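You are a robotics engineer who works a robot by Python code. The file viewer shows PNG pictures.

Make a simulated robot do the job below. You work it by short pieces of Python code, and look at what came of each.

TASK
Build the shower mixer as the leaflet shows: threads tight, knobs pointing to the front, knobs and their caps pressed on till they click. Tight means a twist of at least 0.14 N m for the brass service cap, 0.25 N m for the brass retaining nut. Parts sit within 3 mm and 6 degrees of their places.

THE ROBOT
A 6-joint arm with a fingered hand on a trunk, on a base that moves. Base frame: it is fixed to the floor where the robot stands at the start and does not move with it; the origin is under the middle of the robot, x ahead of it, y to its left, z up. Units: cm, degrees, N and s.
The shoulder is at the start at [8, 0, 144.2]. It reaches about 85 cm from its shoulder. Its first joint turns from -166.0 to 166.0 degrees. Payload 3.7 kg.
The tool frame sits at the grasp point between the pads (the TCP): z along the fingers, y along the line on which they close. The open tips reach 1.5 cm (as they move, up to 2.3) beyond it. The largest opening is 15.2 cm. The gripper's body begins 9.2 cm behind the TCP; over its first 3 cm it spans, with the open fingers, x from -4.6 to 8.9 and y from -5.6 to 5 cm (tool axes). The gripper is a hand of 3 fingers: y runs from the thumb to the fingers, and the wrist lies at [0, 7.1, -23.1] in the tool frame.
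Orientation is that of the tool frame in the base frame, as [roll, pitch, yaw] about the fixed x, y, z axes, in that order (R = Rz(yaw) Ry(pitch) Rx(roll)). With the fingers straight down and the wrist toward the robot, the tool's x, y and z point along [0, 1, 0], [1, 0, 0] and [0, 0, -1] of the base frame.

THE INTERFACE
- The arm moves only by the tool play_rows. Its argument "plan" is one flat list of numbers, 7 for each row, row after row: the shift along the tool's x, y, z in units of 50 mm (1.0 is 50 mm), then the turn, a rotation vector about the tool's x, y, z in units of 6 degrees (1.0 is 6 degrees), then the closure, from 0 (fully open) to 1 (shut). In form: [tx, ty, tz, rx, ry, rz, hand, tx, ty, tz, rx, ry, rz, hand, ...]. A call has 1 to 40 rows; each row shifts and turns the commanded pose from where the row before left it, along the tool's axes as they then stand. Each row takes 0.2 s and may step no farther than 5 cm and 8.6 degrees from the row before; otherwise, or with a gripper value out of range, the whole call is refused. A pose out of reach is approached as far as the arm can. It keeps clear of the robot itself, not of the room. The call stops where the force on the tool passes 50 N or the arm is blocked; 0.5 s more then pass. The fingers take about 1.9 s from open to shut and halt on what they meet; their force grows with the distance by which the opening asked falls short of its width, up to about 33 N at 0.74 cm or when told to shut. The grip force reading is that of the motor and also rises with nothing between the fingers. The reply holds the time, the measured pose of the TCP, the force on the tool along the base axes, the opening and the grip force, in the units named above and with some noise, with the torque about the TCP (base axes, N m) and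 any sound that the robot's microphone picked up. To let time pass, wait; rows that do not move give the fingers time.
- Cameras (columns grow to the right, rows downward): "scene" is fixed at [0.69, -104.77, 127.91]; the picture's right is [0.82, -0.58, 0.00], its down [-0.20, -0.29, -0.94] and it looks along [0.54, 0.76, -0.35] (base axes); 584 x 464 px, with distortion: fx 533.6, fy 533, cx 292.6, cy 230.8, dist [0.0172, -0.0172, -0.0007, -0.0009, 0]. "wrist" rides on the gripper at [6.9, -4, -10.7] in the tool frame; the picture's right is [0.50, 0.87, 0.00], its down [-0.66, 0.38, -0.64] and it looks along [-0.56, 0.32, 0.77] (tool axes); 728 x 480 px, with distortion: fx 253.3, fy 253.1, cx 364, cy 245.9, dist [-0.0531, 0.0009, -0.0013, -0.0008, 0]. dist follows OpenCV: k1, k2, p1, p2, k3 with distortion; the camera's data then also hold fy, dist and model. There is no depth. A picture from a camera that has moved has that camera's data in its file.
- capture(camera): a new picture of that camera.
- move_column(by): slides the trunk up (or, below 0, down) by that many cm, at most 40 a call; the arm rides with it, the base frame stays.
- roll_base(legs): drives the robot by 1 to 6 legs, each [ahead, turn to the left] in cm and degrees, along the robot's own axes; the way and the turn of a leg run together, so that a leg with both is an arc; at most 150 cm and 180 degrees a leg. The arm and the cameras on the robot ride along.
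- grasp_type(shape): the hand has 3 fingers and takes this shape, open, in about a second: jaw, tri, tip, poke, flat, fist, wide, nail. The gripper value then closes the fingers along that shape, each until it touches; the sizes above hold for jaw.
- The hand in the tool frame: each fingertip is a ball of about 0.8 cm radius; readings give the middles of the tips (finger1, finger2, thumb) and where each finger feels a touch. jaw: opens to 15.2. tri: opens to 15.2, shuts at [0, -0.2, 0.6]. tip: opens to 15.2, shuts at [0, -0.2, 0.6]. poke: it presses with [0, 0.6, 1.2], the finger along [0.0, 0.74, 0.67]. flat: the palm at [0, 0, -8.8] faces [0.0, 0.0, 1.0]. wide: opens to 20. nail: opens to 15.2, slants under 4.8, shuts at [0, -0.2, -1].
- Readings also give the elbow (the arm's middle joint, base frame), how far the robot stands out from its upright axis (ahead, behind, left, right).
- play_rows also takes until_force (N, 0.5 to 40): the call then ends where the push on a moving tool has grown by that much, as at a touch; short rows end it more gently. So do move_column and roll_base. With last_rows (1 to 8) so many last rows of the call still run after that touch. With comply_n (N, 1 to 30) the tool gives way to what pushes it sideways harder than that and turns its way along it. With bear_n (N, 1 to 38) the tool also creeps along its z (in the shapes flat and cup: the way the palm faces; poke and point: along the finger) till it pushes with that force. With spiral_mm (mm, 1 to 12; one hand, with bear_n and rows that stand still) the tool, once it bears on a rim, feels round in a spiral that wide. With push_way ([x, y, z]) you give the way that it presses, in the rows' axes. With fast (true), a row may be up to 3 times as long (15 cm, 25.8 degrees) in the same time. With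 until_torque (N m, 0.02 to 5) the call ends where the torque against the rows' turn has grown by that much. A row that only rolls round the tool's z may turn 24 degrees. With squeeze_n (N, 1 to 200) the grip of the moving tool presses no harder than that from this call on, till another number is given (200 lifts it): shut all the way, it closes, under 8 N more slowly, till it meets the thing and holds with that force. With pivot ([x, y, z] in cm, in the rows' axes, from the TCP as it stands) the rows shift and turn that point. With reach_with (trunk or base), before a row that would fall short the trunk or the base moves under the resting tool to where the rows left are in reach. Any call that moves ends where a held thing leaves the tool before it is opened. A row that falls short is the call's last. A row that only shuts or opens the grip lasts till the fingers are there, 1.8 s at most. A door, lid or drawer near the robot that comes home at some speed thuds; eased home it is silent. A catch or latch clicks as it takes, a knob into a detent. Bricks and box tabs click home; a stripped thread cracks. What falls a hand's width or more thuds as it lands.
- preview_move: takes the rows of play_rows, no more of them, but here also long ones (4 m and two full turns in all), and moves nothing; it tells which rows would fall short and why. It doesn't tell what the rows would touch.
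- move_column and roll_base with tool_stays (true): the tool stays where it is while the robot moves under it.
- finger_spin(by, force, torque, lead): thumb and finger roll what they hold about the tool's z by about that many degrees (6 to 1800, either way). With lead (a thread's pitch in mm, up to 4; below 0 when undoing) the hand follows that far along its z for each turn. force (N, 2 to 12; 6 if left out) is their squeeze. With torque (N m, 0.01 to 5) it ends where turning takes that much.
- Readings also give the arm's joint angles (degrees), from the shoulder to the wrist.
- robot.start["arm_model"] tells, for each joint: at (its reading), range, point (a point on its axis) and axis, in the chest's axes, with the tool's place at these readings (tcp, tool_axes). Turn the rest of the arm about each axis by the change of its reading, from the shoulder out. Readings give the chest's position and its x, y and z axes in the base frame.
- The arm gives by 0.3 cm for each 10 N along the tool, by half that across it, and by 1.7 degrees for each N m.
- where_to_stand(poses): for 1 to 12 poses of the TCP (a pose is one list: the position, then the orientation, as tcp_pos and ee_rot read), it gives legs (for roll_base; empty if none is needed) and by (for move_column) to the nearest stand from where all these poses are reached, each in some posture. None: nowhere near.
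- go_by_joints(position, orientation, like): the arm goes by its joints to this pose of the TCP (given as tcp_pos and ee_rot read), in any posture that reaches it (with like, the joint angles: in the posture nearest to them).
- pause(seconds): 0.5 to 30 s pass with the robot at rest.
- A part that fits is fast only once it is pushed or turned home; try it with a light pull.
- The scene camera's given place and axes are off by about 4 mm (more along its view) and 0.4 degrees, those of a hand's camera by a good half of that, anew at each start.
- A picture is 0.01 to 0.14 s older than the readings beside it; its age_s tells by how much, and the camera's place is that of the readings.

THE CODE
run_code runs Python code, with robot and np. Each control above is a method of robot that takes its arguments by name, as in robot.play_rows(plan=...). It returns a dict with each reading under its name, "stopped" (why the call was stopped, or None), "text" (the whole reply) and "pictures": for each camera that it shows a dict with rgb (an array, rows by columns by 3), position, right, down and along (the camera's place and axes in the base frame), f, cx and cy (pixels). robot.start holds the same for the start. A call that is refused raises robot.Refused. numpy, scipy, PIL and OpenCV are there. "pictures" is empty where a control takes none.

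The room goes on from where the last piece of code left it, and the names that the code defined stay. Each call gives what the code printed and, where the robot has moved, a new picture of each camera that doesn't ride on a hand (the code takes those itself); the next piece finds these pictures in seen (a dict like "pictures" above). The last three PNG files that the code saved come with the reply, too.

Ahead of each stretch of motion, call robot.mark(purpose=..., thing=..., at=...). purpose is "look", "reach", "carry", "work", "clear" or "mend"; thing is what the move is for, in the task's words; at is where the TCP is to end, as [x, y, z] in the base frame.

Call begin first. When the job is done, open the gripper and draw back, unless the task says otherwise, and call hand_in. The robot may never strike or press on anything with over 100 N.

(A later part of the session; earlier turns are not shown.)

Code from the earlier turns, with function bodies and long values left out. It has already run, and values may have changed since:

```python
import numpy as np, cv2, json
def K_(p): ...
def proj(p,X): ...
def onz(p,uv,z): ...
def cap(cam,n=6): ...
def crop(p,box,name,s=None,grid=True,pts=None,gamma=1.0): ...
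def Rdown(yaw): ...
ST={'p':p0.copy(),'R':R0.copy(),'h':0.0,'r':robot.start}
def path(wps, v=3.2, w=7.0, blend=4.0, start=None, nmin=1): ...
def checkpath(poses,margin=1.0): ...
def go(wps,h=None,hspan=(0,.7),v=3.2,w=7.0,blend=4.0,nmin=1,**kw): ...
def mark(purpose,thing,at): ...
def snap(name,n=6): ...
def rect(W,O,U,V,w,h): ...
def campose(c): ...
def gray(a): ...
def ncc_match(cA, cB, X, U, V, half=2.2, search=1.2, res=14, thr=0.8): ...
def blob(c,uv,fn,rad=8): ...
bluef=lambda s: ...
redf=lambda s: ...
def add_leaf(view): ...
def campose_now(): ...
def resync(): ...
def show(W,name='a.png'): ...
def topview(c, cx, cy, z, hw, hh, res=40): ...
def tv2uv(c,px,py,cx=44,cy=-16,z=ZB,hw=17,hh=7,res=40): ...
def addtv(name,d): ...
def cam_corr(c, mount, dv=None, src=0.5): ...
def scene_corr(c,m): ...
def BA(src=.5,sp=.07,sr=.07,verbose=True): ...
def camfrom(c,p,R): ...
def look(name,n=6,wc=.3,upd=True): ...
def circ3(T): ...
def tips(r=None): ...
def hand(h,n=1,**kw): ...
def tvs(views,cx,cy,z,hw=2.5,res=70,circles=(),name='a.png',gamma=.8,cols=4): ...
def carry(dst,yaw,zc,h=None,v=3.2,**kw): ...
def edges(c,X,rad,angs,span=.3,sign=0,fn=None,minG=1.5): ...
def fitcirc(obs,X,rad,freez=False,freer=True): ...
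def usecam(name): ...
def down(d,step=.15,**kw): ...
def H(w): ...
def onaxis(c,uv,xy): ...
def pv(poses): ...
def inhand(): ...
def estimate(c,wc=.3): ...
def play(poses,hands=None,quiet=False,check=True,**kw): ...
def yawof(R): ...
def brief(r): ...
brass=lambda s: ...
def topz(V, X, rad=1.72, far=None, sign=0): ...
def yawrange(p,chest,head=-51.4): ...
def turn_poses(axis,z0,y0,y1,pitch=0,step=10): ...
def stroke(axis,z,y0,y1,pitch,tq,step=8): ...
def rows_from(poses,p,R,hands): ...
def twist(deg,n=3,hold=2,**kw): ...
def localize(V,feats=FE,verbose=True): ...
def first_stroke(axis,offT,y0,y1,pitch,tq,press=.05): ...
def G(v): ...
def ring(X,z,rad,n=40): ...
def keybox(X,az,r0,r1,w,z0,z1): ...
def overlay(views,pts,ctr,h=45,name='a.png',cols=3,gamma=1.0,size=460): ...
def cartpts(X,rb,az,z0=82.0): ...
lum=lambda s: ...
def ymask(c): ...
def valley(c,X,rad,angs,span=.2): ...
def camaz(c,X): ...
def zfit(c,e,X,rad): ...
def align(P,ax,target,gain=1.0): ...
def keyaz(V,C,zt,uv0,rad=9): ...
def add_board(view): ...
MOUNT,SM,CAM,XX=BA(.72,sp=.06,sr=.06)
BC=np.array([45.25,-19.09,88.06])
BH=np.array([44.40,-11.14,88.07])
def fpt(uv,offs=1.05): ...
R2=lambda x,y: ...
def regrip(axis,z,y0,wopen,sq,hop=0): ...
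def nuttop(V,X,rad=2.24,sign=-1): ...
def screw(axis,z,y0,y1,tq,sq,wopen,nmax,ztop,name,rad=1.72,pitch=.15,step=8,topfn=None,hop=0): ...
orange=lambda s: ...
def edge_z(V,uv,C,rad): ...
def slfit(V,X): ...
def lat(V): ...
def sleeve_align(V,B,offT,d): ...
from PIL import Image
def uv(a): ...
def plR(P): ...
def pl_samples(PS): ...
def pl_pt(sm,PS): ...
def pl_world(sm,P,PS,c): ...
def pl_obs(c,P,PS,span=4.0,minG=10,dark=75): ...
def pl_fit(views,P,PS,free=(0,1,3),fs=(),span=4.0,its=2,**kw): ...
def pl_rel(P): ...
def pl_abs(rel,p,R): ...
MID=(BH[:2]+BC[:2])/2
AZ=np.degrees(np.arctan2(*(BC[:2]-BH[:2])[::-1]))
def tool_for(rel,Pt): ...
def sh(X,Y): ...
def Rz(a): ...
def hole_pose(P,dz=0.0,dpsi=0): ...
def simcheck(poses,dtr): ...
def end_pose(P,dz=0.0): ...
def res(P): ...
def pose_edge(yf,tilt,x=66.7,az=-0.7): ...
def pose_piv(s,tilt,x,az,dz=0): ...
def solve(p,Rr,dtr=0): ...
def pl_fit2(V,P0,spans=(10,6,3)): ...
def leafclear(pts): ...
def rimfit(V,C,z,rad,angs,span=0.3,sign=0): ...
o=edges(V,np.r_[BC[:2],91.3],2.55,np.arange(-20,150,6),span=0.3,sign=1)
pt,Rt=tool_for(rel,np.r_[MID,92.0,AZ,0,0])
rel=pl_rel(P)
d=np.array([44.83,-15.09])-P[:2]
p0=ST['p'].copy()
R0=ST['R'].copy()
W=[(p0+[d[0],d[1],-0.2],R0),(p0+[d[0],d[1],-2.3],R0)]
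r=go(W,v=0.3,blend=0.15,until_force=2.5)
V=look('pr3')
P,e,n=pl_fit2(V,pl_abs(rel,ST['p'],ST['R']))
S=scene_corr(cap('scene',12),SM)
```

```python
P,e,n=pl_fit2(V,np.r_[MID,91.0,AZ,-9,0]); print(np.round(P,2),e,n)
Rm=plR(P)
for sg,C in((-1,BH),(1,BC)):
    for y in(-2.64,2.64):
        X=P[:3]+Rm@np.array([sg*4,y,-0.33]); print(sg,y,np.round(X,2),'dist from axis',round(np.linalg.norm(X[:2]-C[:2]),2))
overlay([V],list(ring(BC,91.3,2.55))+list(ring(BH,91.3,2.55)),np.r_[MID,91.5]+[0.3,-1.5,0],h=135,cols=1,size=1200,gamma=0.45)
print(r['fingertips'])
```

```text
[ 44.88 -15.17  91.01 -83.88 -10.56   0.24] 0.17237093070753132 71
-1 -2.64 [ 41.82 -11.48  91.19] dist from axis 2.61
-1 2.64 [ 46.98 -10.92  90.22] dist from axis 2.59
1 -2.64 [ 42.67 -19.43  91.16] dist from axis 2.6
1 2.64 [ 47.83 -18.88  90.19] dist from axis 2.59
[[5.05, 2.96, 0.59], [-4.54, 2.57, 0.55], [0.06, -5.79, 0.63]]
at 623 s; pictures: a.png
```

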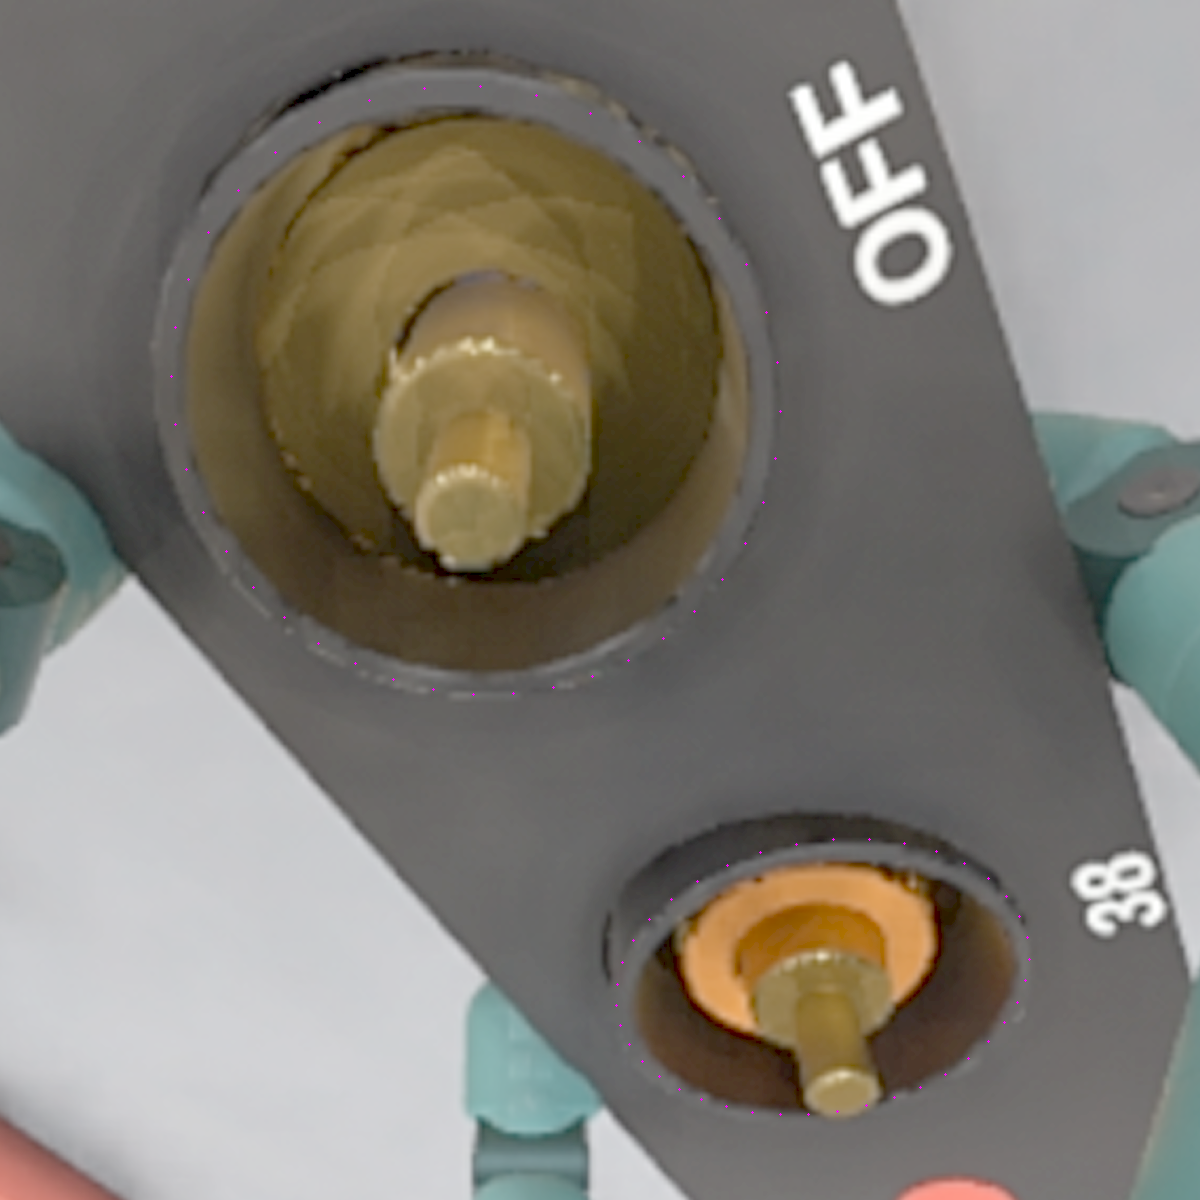

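```python
rel=pl_rel(P); f=np.r_[uv(AZ-90),0]
def pose_back(zb,tilt,fw):
    Q=np.r_[P[:3],AZ,-tilt,0.]; Xb=P[:3]+plR(P)@np.array([0,2.64,-0.33])+fw*f; Xb[2]=zb
    Q[:3]=Xb-plR(Q)@np.array([0,2.64,-0.33]); return Q
Qs=[pose_back(90.65,7,0.1),pose_back(90.65,0,0.1),pose_back(89.75,0,0.03)]
W=[tool_for(rel,Q) for Q in Qs]
for Q,(p,Rr) in zip(Qs,W): print(np.round(Q,2),np.round(p,2),solve(p,Rr))
poses=path(W[:2],v=0.25,w=1.5,blend=0.1); print(len(poses),checkpath(poses))
mark('work','cover plate',list(np.round(W[-1][0],1)))
if pv(poses):
    r=play(poses)
    V=look('pr4')
    P2,e,n=pl_fit2(V,Qs[1]); print(np.round(P2,2),e,n); show(V)
    S=scene_corr(cap('scene',12),SM)
    crop(S,(150,190,290,300),'b.png',gamma=0.7)
```

```text
[ 44.74 -15.18  91.3  -83.9   -7.     0.  ] [ 46.71 -14.83  90.29] (array([ -77.,   -6.,  119.,  -43.,  -98., -111.]), 0.0, [[17.8, -19.7, 105.7], [26.0, -15.7, 105.8], [40.8, -8.7, 112.8]])
[ 44.68 -15.19  90.98 -83.9    0.     0.  ] [ 46.76 -14.82  90.22] (array([ -79.,  -10.,  121.,  -45.,  -92., -104.]), 0.01, [[15.4, -20.9, 105.8], [23.4, -16.7, 105.6], [38.1, -9.0, 112.0]])
[ 44.75 -15.18  90.08 -83.9    0.     0.  ] [ 46.83 -14.82  89.32] (array([ -79.,  -11.,  120.,  -45.,  -91., -103.]), 0.0, [[15.3, -21.0, 105.9], [23.3, -16.8, 105.3], [38.2, -9.0, 111.1]])
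9 (np.float64(15.5), (0, array([ -76.,   -4.,  117.,  -41.,  -99., -113.])))
preview: every row is in reach
time: 625.0 | tcp_pos: [46.7, -14.71, 90.2] | ee_rot: [-173.1, 9.0, -144.0] | force: [0.1, 0.3, -1.7] | torque: [-0.01, -0.03, 0.06] | grip_width: 9.5 | grasp_force: 0.9 | touch: [[5.24, 3.12, -1.37], [-4.1, 2.96, -0.06], [0.58, -5.42, 0.17]] | joint angles: [-79.5, -10.1, 0.0, 121.5, -45.1, -92.9, -104.3] | joints allow a turn about the tool's z of: [30.0, -60.0]
  ST [ 46.76 -14.82  90.22] yaw 216.3
look pr4 cam-cmd [-0.22 -0.06 -0.04] tcp-cmd [-0.06  0.11 -0.02] rot [ 0.01  0.05 -0.13]
[ 44.82 -15.04  90.55 -83.07  -0.38   2.38] 0.11342545485555729 55
at 625 s; pictures: scene, a.png, b.png
```

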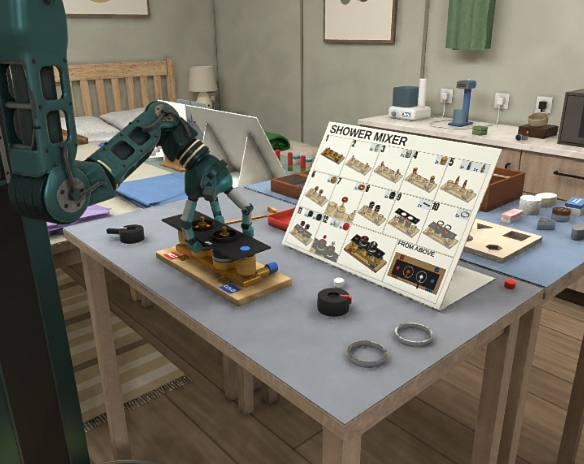

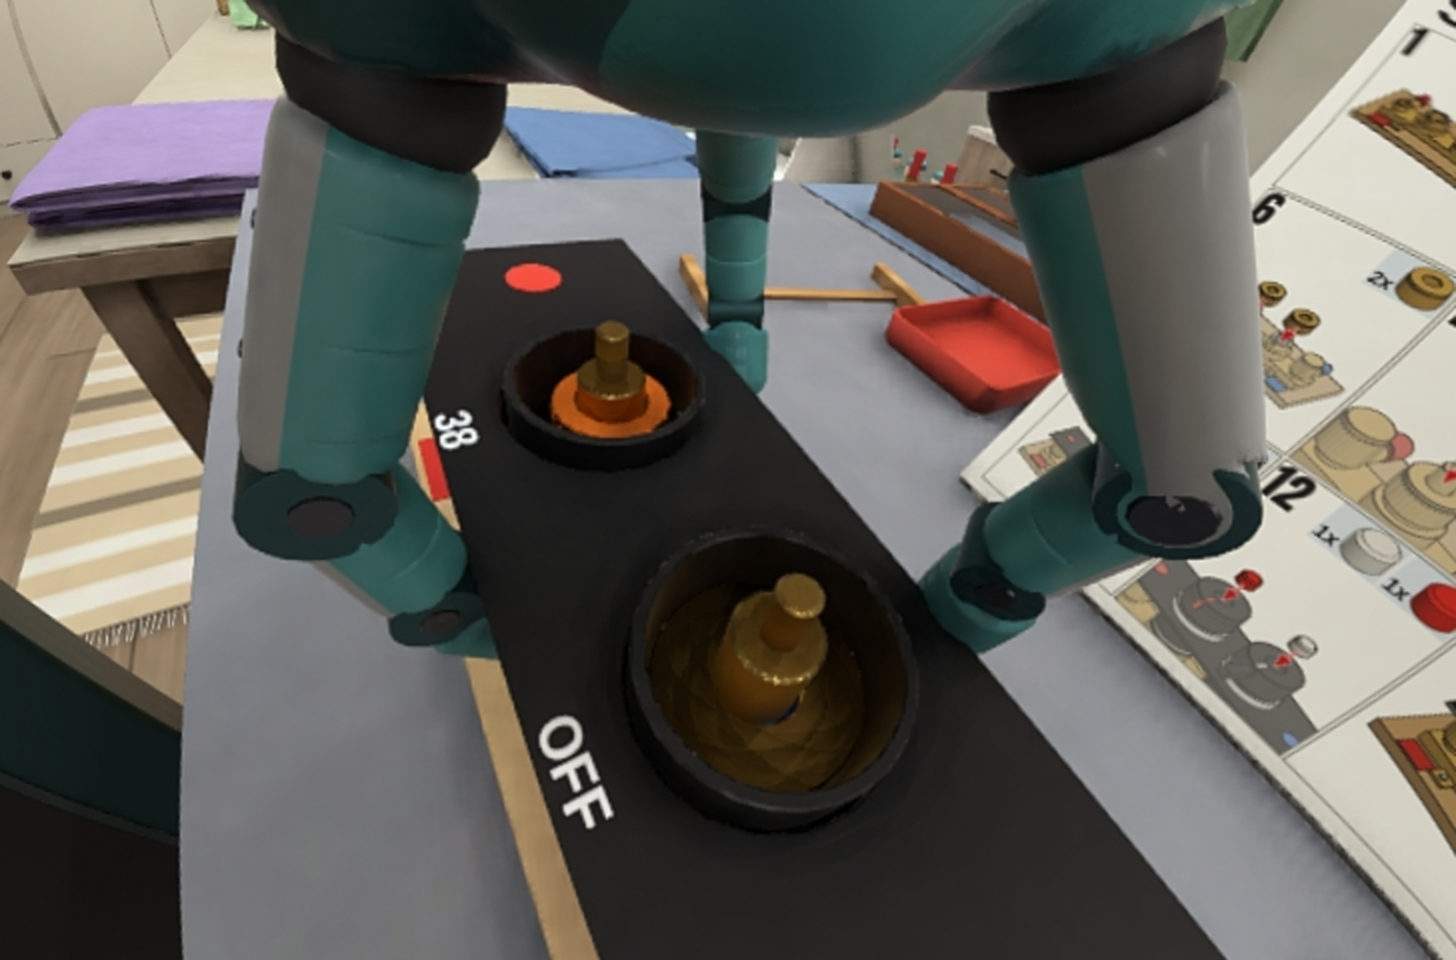

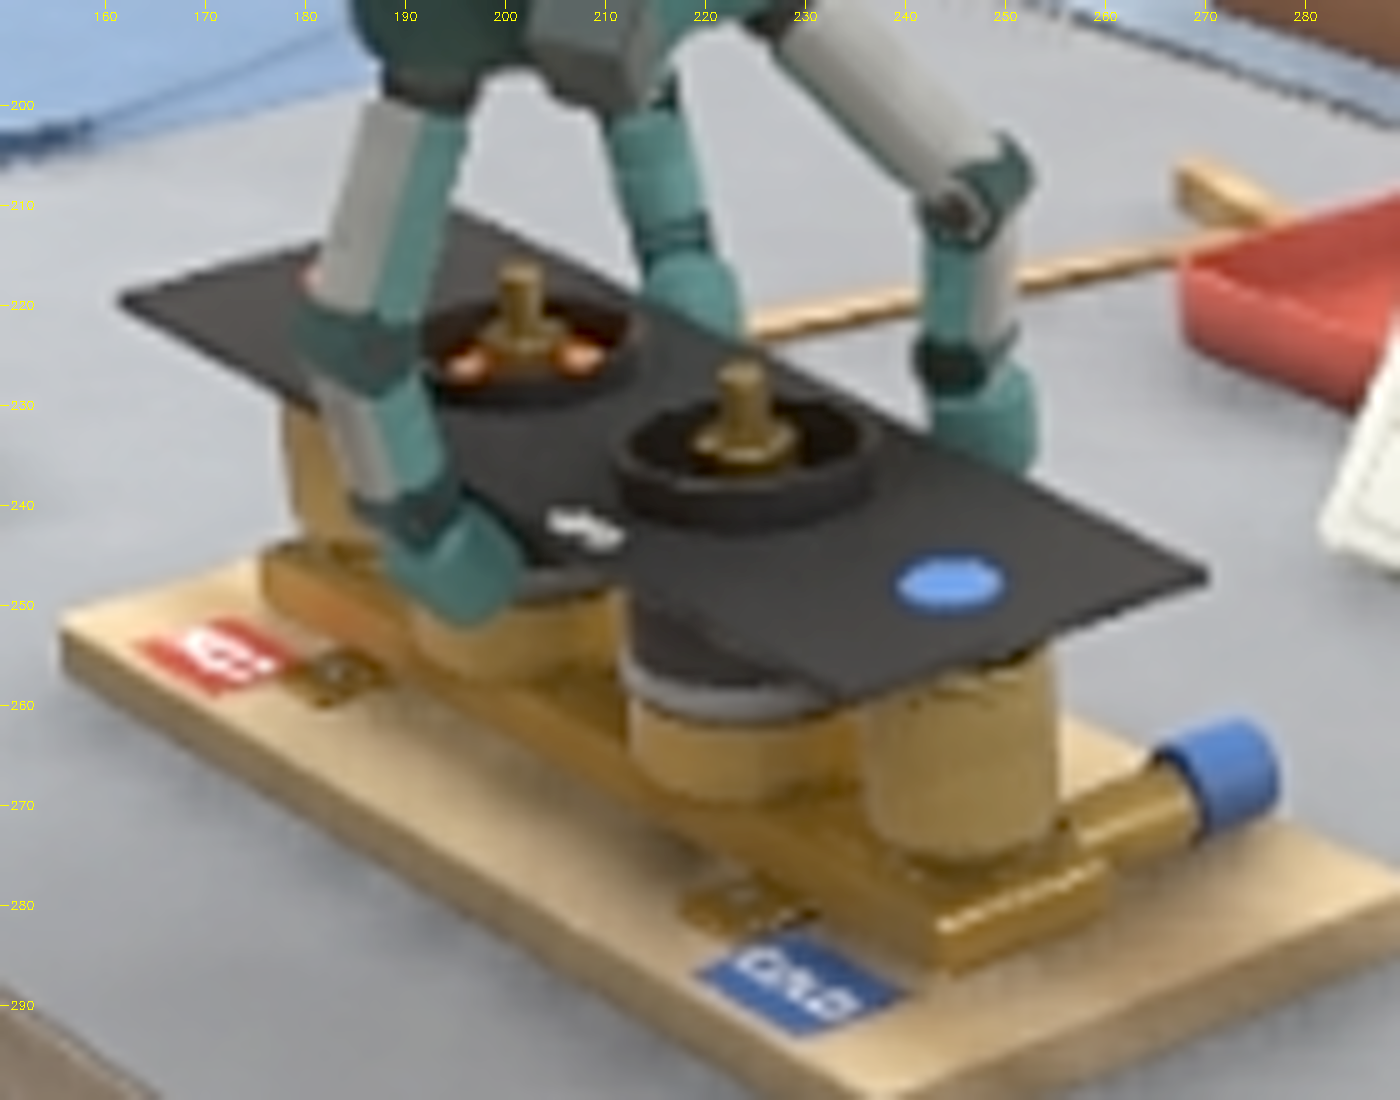

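```python
p0=ST['p'].copy(); R0=ST['R'].copy()
poses=path([(p0+[0.07,0,-1.0],R0)],v=0.25); poses+=[poses[-1]]*2
r=play(poses,until_force=3)
V=look('pr5')
P2,e,n=pl_fit2(V,np.r_[MID,90.18,AZ,0,0]); print(np.round(P2,2),e,n); show(V)
S=scene_corr(cap('scene',12),SM)
crop(S,(150,190,290,300),'b.png',gamma=0.7)
```

```text
time: 626.5 | tcp_pos: [46.74, -14.79, 89.75] | ee_rot: [-173.1, 8.9, -144.1] | force: [-1.0, 0.0, -1.6] | torque: [-0.03, -0.04, 0.0] | grip_width: 9.43 | grasp_force: 2.5 | touch: [[5.33, 3.13, -1.56], [-4.2, 2.99, -0.11], [0.59, -5.35, -0.22]] | joint angles: [-79.3, -10.3, 0.0, 120.4, -45.1, -92.1, -103.7] | joints allow a turn about the tool's z of: [30.0, -60.0] | stopped in row 5: the force on the tool changed by as much as was asked; the commanded pose now lies on the row's line, as far along as the tool got
  ST [ 46.67 -14.83  89.69] yaw 216.1
look pr5 cam-cmd [ 0.06  0.15 -0.02] tcp-cmd [0.07 0.04 0.06] rot [-0.01  0.09 -0.09]
[ 44.83 -14.89  90.27 -83.67  -0.5    0.54] 0.0944791592752207 56
at 627 s; pictures: scene, a.png, b.png
```

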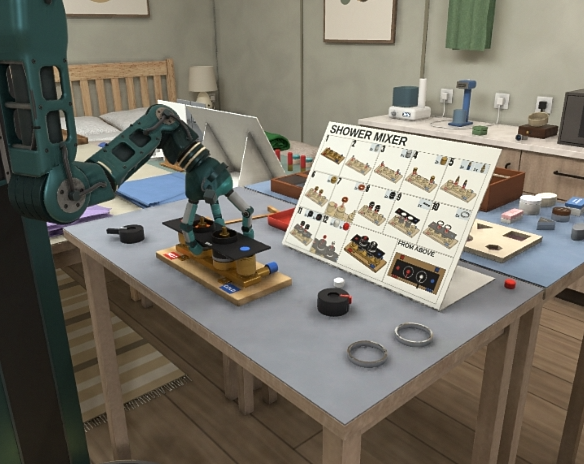

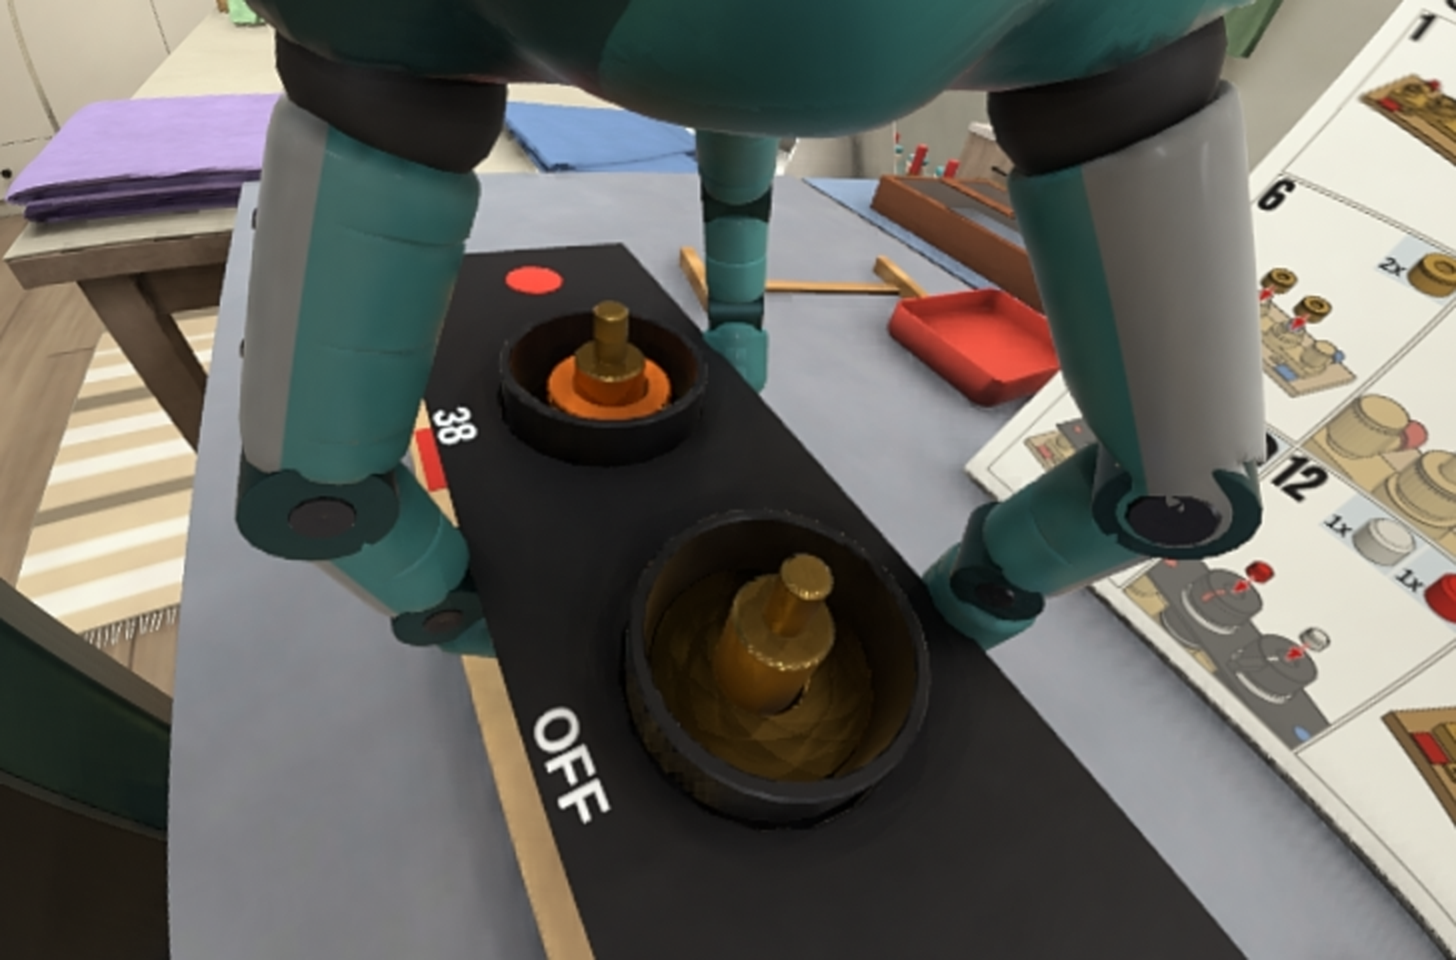

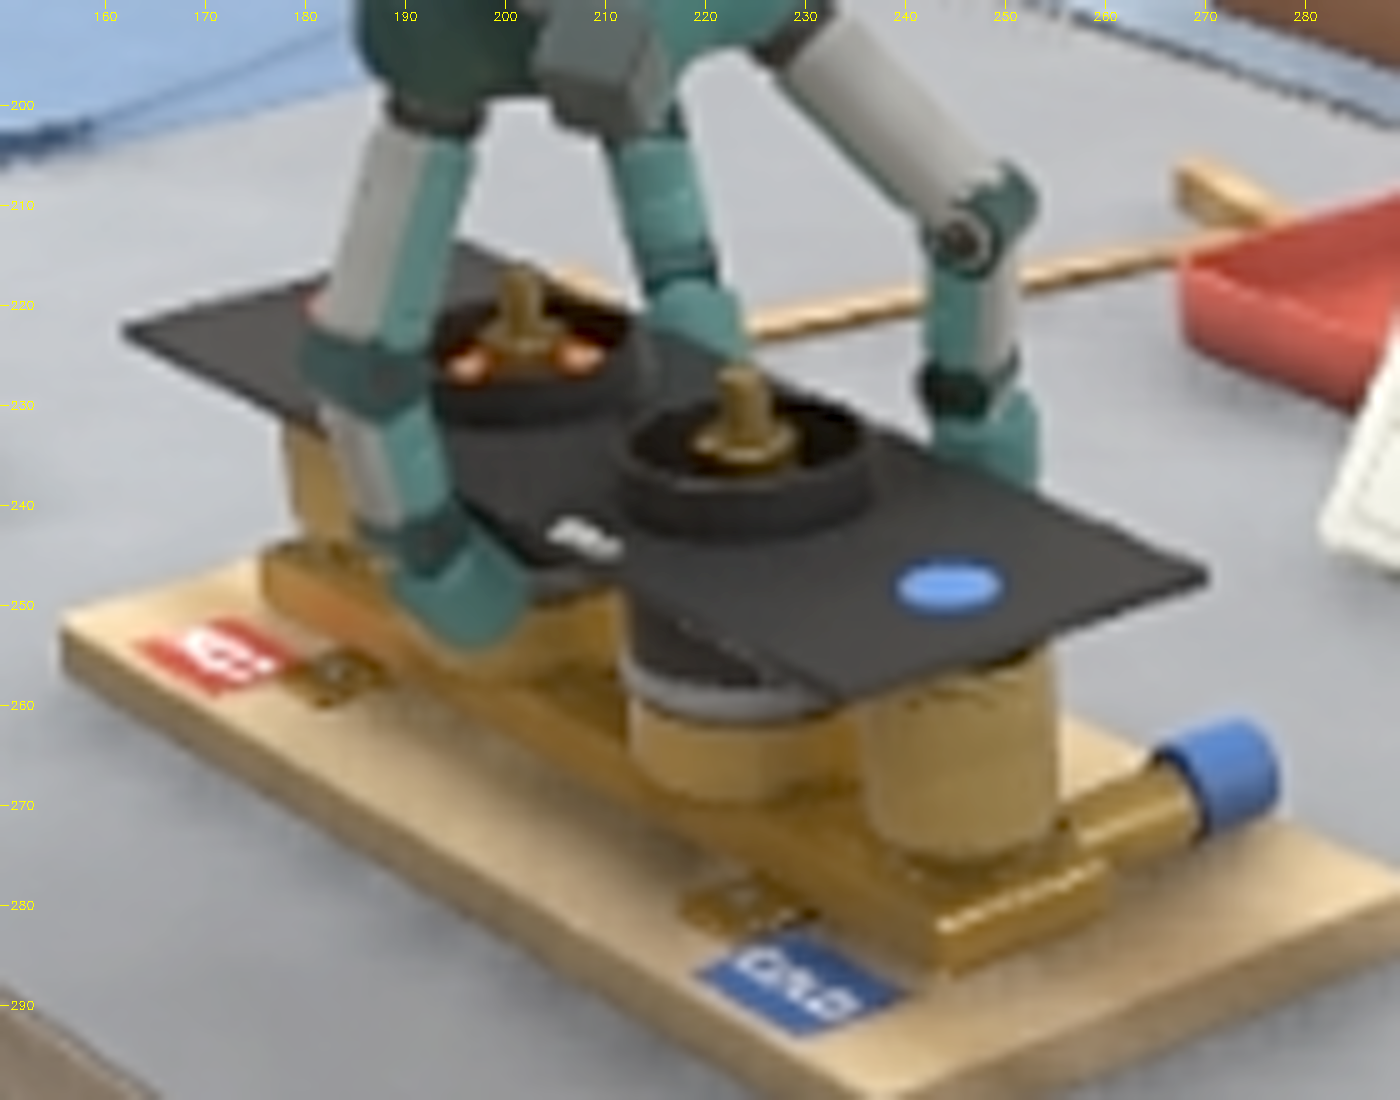

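```python
for n in ['s1h','k1h','base1','cv2h','body1','s1c','k1c','cv2g','s1C','s1C2','f2g','bh','bg','n1g','n2g']:
    try:
        c=G(n); print(n,np.round(c['position'],1),np.round(proj(c,np.array([49.4,-55.3,82.3])),0),np.round(proj(c,np.array([59,-55.5,82.3])),0),np.round(proj(c,np.array([54.8,-40.4,84])),0))
    except Exception as e: print(n,'err',e)
tvs([G('s1h'),G('k1h'),G('base1'),S],49.4,-55.3,82.6,hw=4.5,res=45,name='a.png')
tvs([G('s1h'),G('k1h'),G('base1'),S],59,-55.5,82.6,hw=4.5,res=45,name='b.png')
crop(S,(335,310,445,380),'c.png')
```

```text
s1h [ 38.2 -46.1 102.8] [[140.  37.]] [[ 85. 130.]] [[257. 236.]]
k1h [ 36.4 -51.9 102.9] [[249. 175.]] [[222. 246.]] [[362. 286.]]
base1 [ 25.1 -52.5 106. ] [[475. 247.]] [[503. 285.]] [[623. 215.]]
cv2h [ 32.8 -61.2  99.3] [[354. 272.]] [[324. 323.]] [[454. 343.]]
body1 [ 38.  -14.6 106.2] [[-41. 128.]] [[  4. 205.]] [[ 91. 197.]]
s1c [ 38.1 -46.   97.1] [[66. 43.]] [[ 19. 158.]] [[234. 281.]]
k1c [ 36.3 -51.8  95.4] [[209. 225.]] [[186. 302.]] [[361. 349.]]
cv2g [ 33.1 -61.   94.8] [[353. 308.]] [[320. 358.]] [[466. 379.]]
s1C [ 45.  -26.9 108.7] [[ -53222. -466061.]] [[-333805. -924059.]] [[ 201. -185.]]
s1C2 [ 44.9 -26.9 101.6] [[ 1751. 10850.]] [[ 5326. 12325.]] [[227. -50.]]
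f2g [ 32.7 -28.8  94.4] [[300966. 238443.]] [[-2.34e+08 -1.19e+08]] [[-42. 118.]]
bh [ 56.9 -46.5 103. ] [[ 316. -209.]] [[218. -39.]] [[458.  81.]]
bg [ 57.2 -46.3  98.3] [[ 315. -150.]] [[173. -65.]] [[488.  87.]]
n1g [ 59.6 -33.8  94.8] [[-1816.  4068.]] [[305. 585.]] [[ 563. -166.]]
n2g [ 56.6 -24.2  94.9] [[399. 686.]] [[512. 624.]] [[ 2810. 14597.]]
at 627 s; pictures: a.png, b.png, c.png
```

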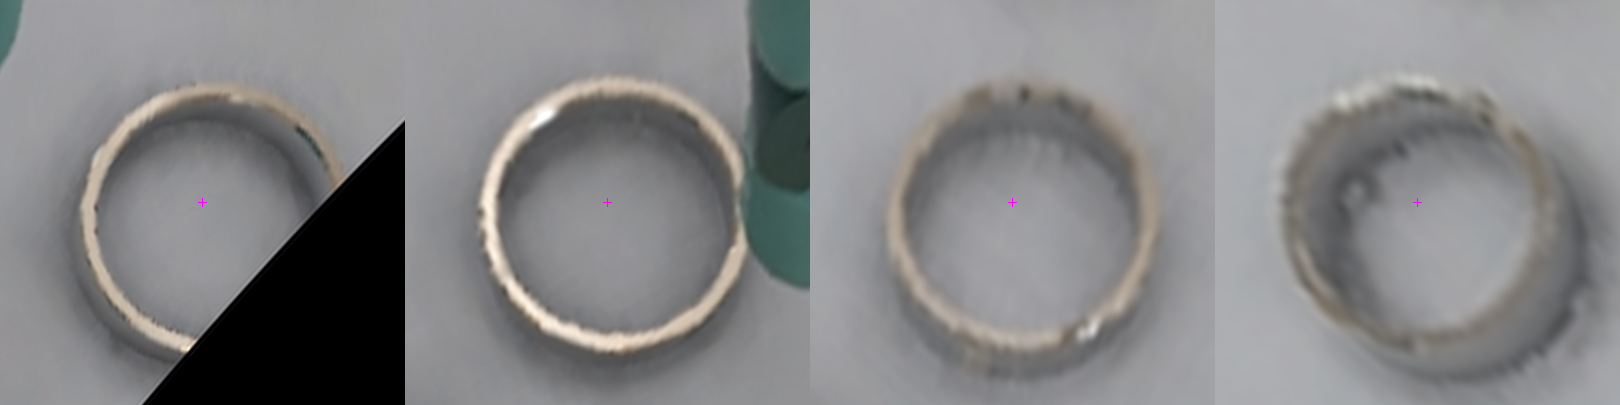

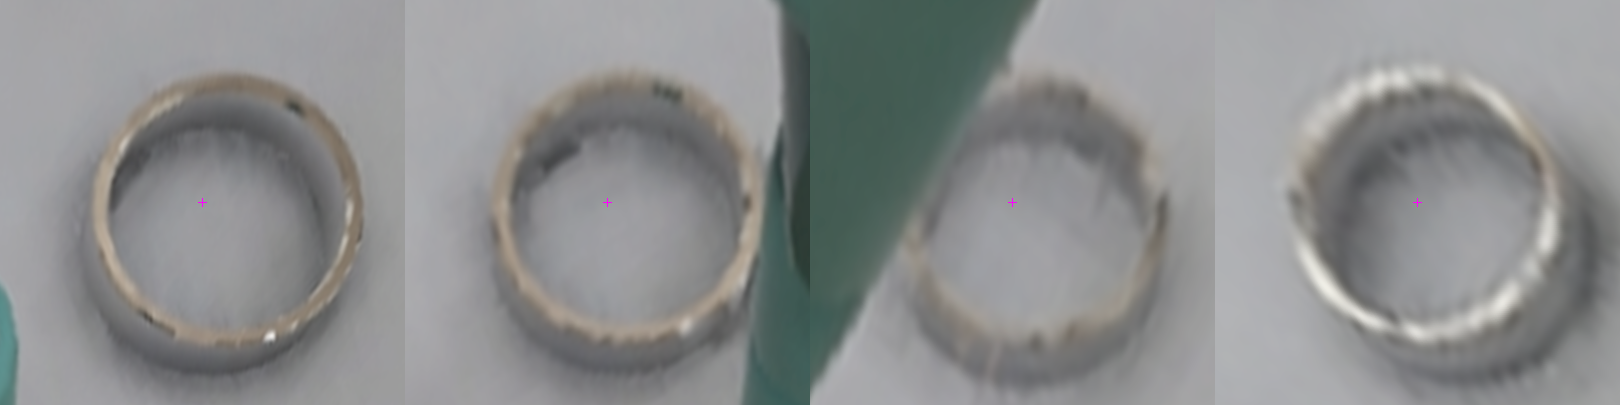

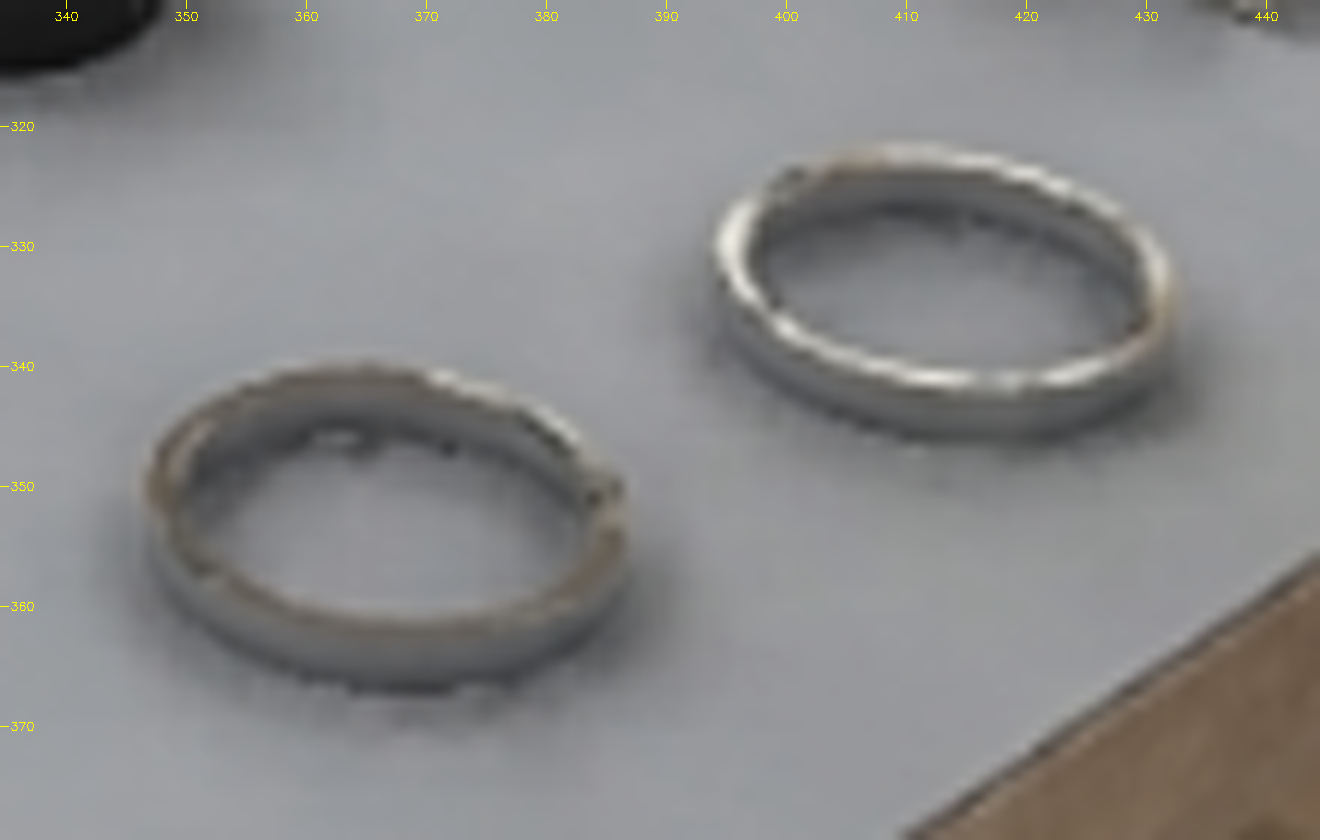

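```python
RG1=np.array([49.15,-55.55]); RG2=np.array([58.85,-56.0])
p0=ST['p'].copy(); R0=ST['R'].copy()
mark('clear','cover plate',[p0[0],p0[1],95.5])
r=robot.grasp_type(shape='nail'); ST['r']=r; ST['h']=0; print(r['text'][:330])
V=look('pr6')
P2,e,n=pl_fit2(V,np.r_[MID,90.18,AZ,0,0]); print(np.round(P2,2),e,n)
Rg=Rdown(190)
W=[(p0+[0.2,0,5.6],Rdown(214)),([47.5,-32,95.0],Rdown(203)),([RG1[0],RG1[1],87.5],Rg)]
poses=path(W,v=3.0,blend=2.5); print(len(poses),checkpath(poses)); pv(poses)
print(np.round([p for p,_ in poses],1).tolist())
```

```text
time: 627.4
tcp_pos: [46.76, -14.82, 89.71]
ee_rot: [-173.1, 9.0, -144.0]
force: [0.2, 0.8, 0.3]
torque: [0.0, -0.01, 0.01]
grip_width: 14.48
grasp_force: 0.0
shape: nail
fingertips: [[7.21, 4.06, 0.8], [-7.18, 4.21, 0.59], [-0.07, -8.3, 0.65]]
joint angles: [-79.3, -10.2, 0.0, 120.5, -45.0, -92.2, -103.7]
elbow: [15.4, -21.01, 
look pr6 cam-cmd [-0.08  0.    0.04] tcp-cmd [ 0.04 -0.07  0.02] rot [-0.02  0.04 -0.02]
[ 44.61 -15.07  90.39 -84.09   0.54  -0.23] 0.1165520863036543 76
18 (np.float64(5.6), (2, array([ -73.,    0.,  125.,  -42., -109., -122.])))
preview: every row is in reach
[[46.7, -14.8, 90.6], [46.8, -14.8, 92.9], [47.0, -15.9, 95.2], [47.1, -18.8, 95.2], [47.2, -21.7, 95.2], [47.3, -24.6, 95.1], [47.4, -27.5, 95.1], [47.4, -30.5, 95.0], [47.6, -33.3, 94.6], [47.8, -36.1, 93.7], [48.0, -38.9, 92.8], [48.2, -41.7, 91.9], [48.4, -44.4, 91.0], [48.6, -47.2, 90.2], [48.8, -50.0, 89.3], [49.0, -52.8, 88.4], [49.1, -54.8, 87.7], [49.2, -55.6, 87.5]]
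at 627 s; pictures: scene
```

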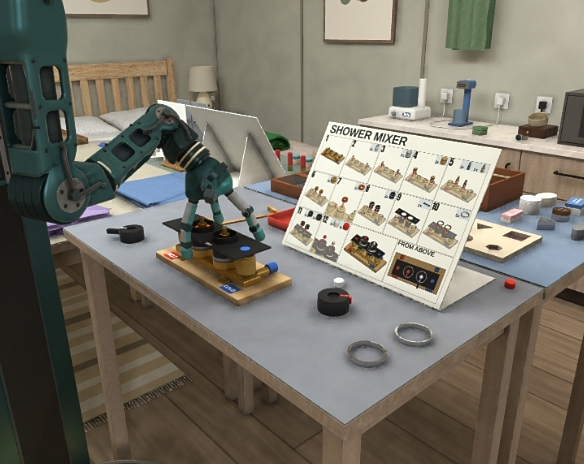

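```python
mark('reach','chrome ring',[RG1[0],RG1[1],82.0])
r=go(W,h=H(7.2),hspan=(0.3,0.75),v=3.0,blend=2.5)
print(r['fingertips'])
V=look('r1h'); show(V)
S=scene_corr(cap('scene',12),SM)
crop(S,(150,200,290,300),'b.png',gamma=0.7)
crop(S,(300,230,450,380),'c.png',gamma=0.8)
```

```text
time: 631.5 | tcp_pos: [49.22, -55.58, 87.47] | ee_rot: [179.6, -0.1, -170.0] | force: [0.3, 0.6, -0.7] | torque: [0.0, 0.04, 0.0] | grip_width: 7.18 | grasp_force: 0.0 | joint angles: [-7.8, 21.2, 0.0, 78.9, -24.0, -68.2, -141.2] | joints allow a turn about the tool's z of: [100.0, -20.0]
  ST [ 49.15 -55.55  87.5 ] yaw 190.0
[[3.8, 2.19, 0.67], [-3.87, 2.16, 0.63], [-0.02, -4.44, 0.6]]
look r1h cam-cmd [-0.03 -0.11 -0.13] tcp-cmd [ 0.07 -0.03 -0.03] rot [0.23 0.08 0.04]
at 632 s; pictures: scene, a.png, b.png, c.png
```

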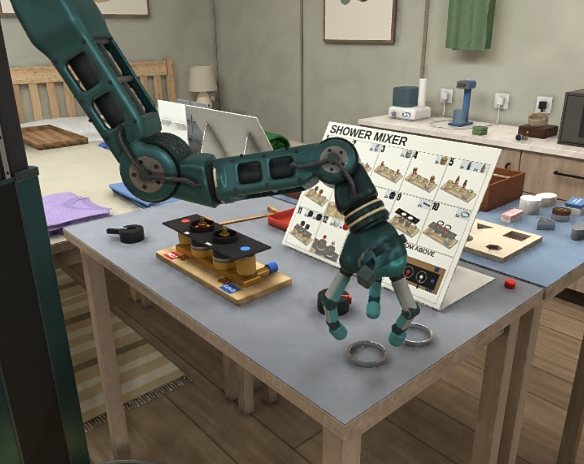

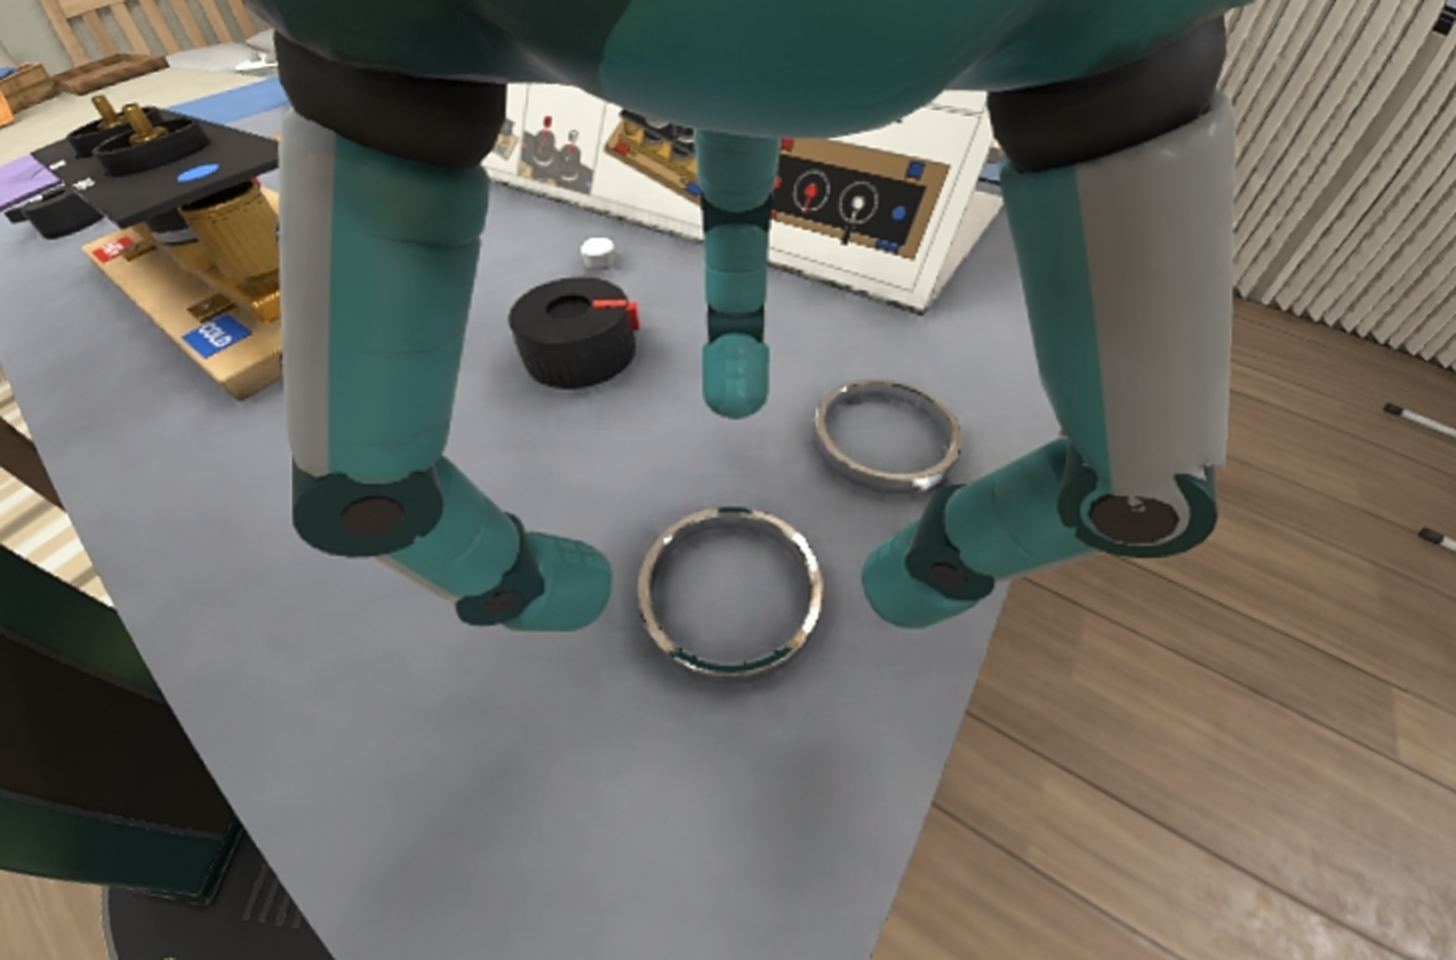

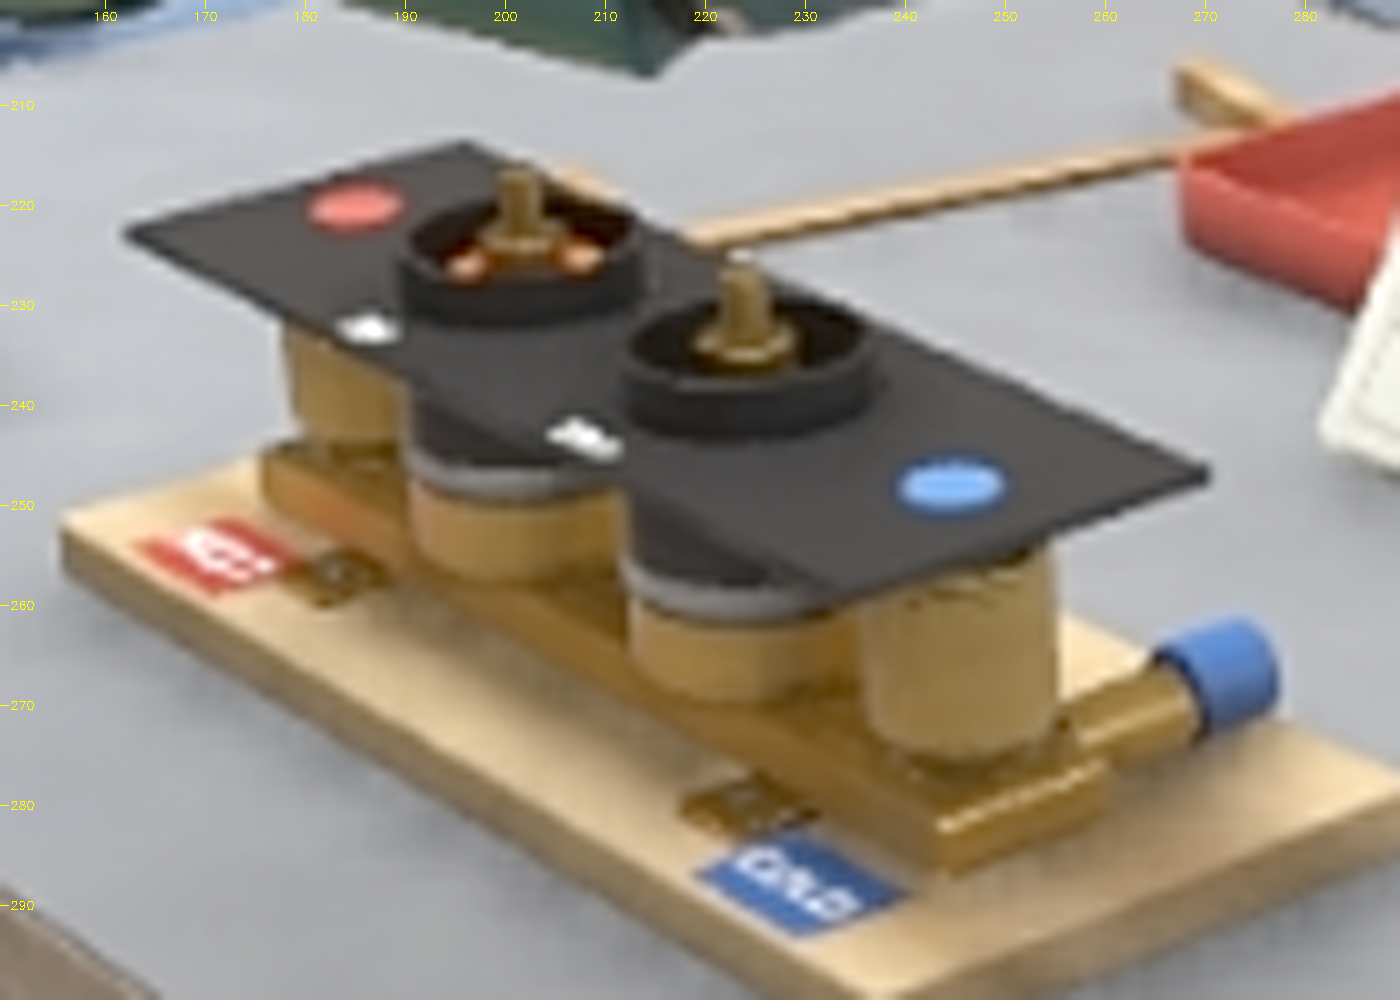

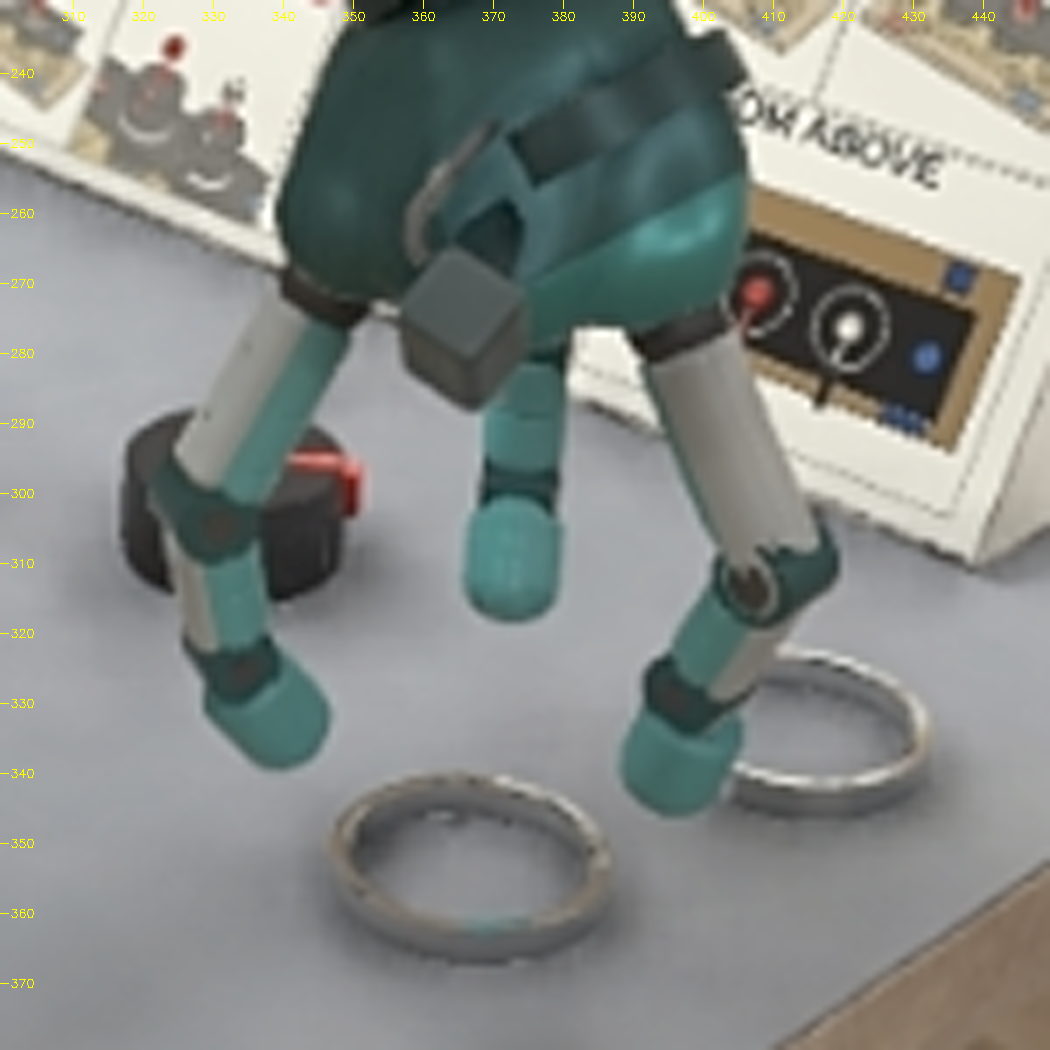

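```python
ims=[]
for z in (82.6,82.75,82.9):
    tvs([V,G('k1h'),G('s1h'),S],RG1[0],RG1[1],z,hw=3.8,res=50,circles=[(RG1[0],RG1[1],2.95),(RG1[0],RG1[1],2.65)],name='t.png')
    ims.append(np.array(Image.open('t.png').convert('RGB')))
Image.fromarray(np.vstack(ims)).save('a.png')
```

```text
at 632 s; pictures: t.png, a.png
```

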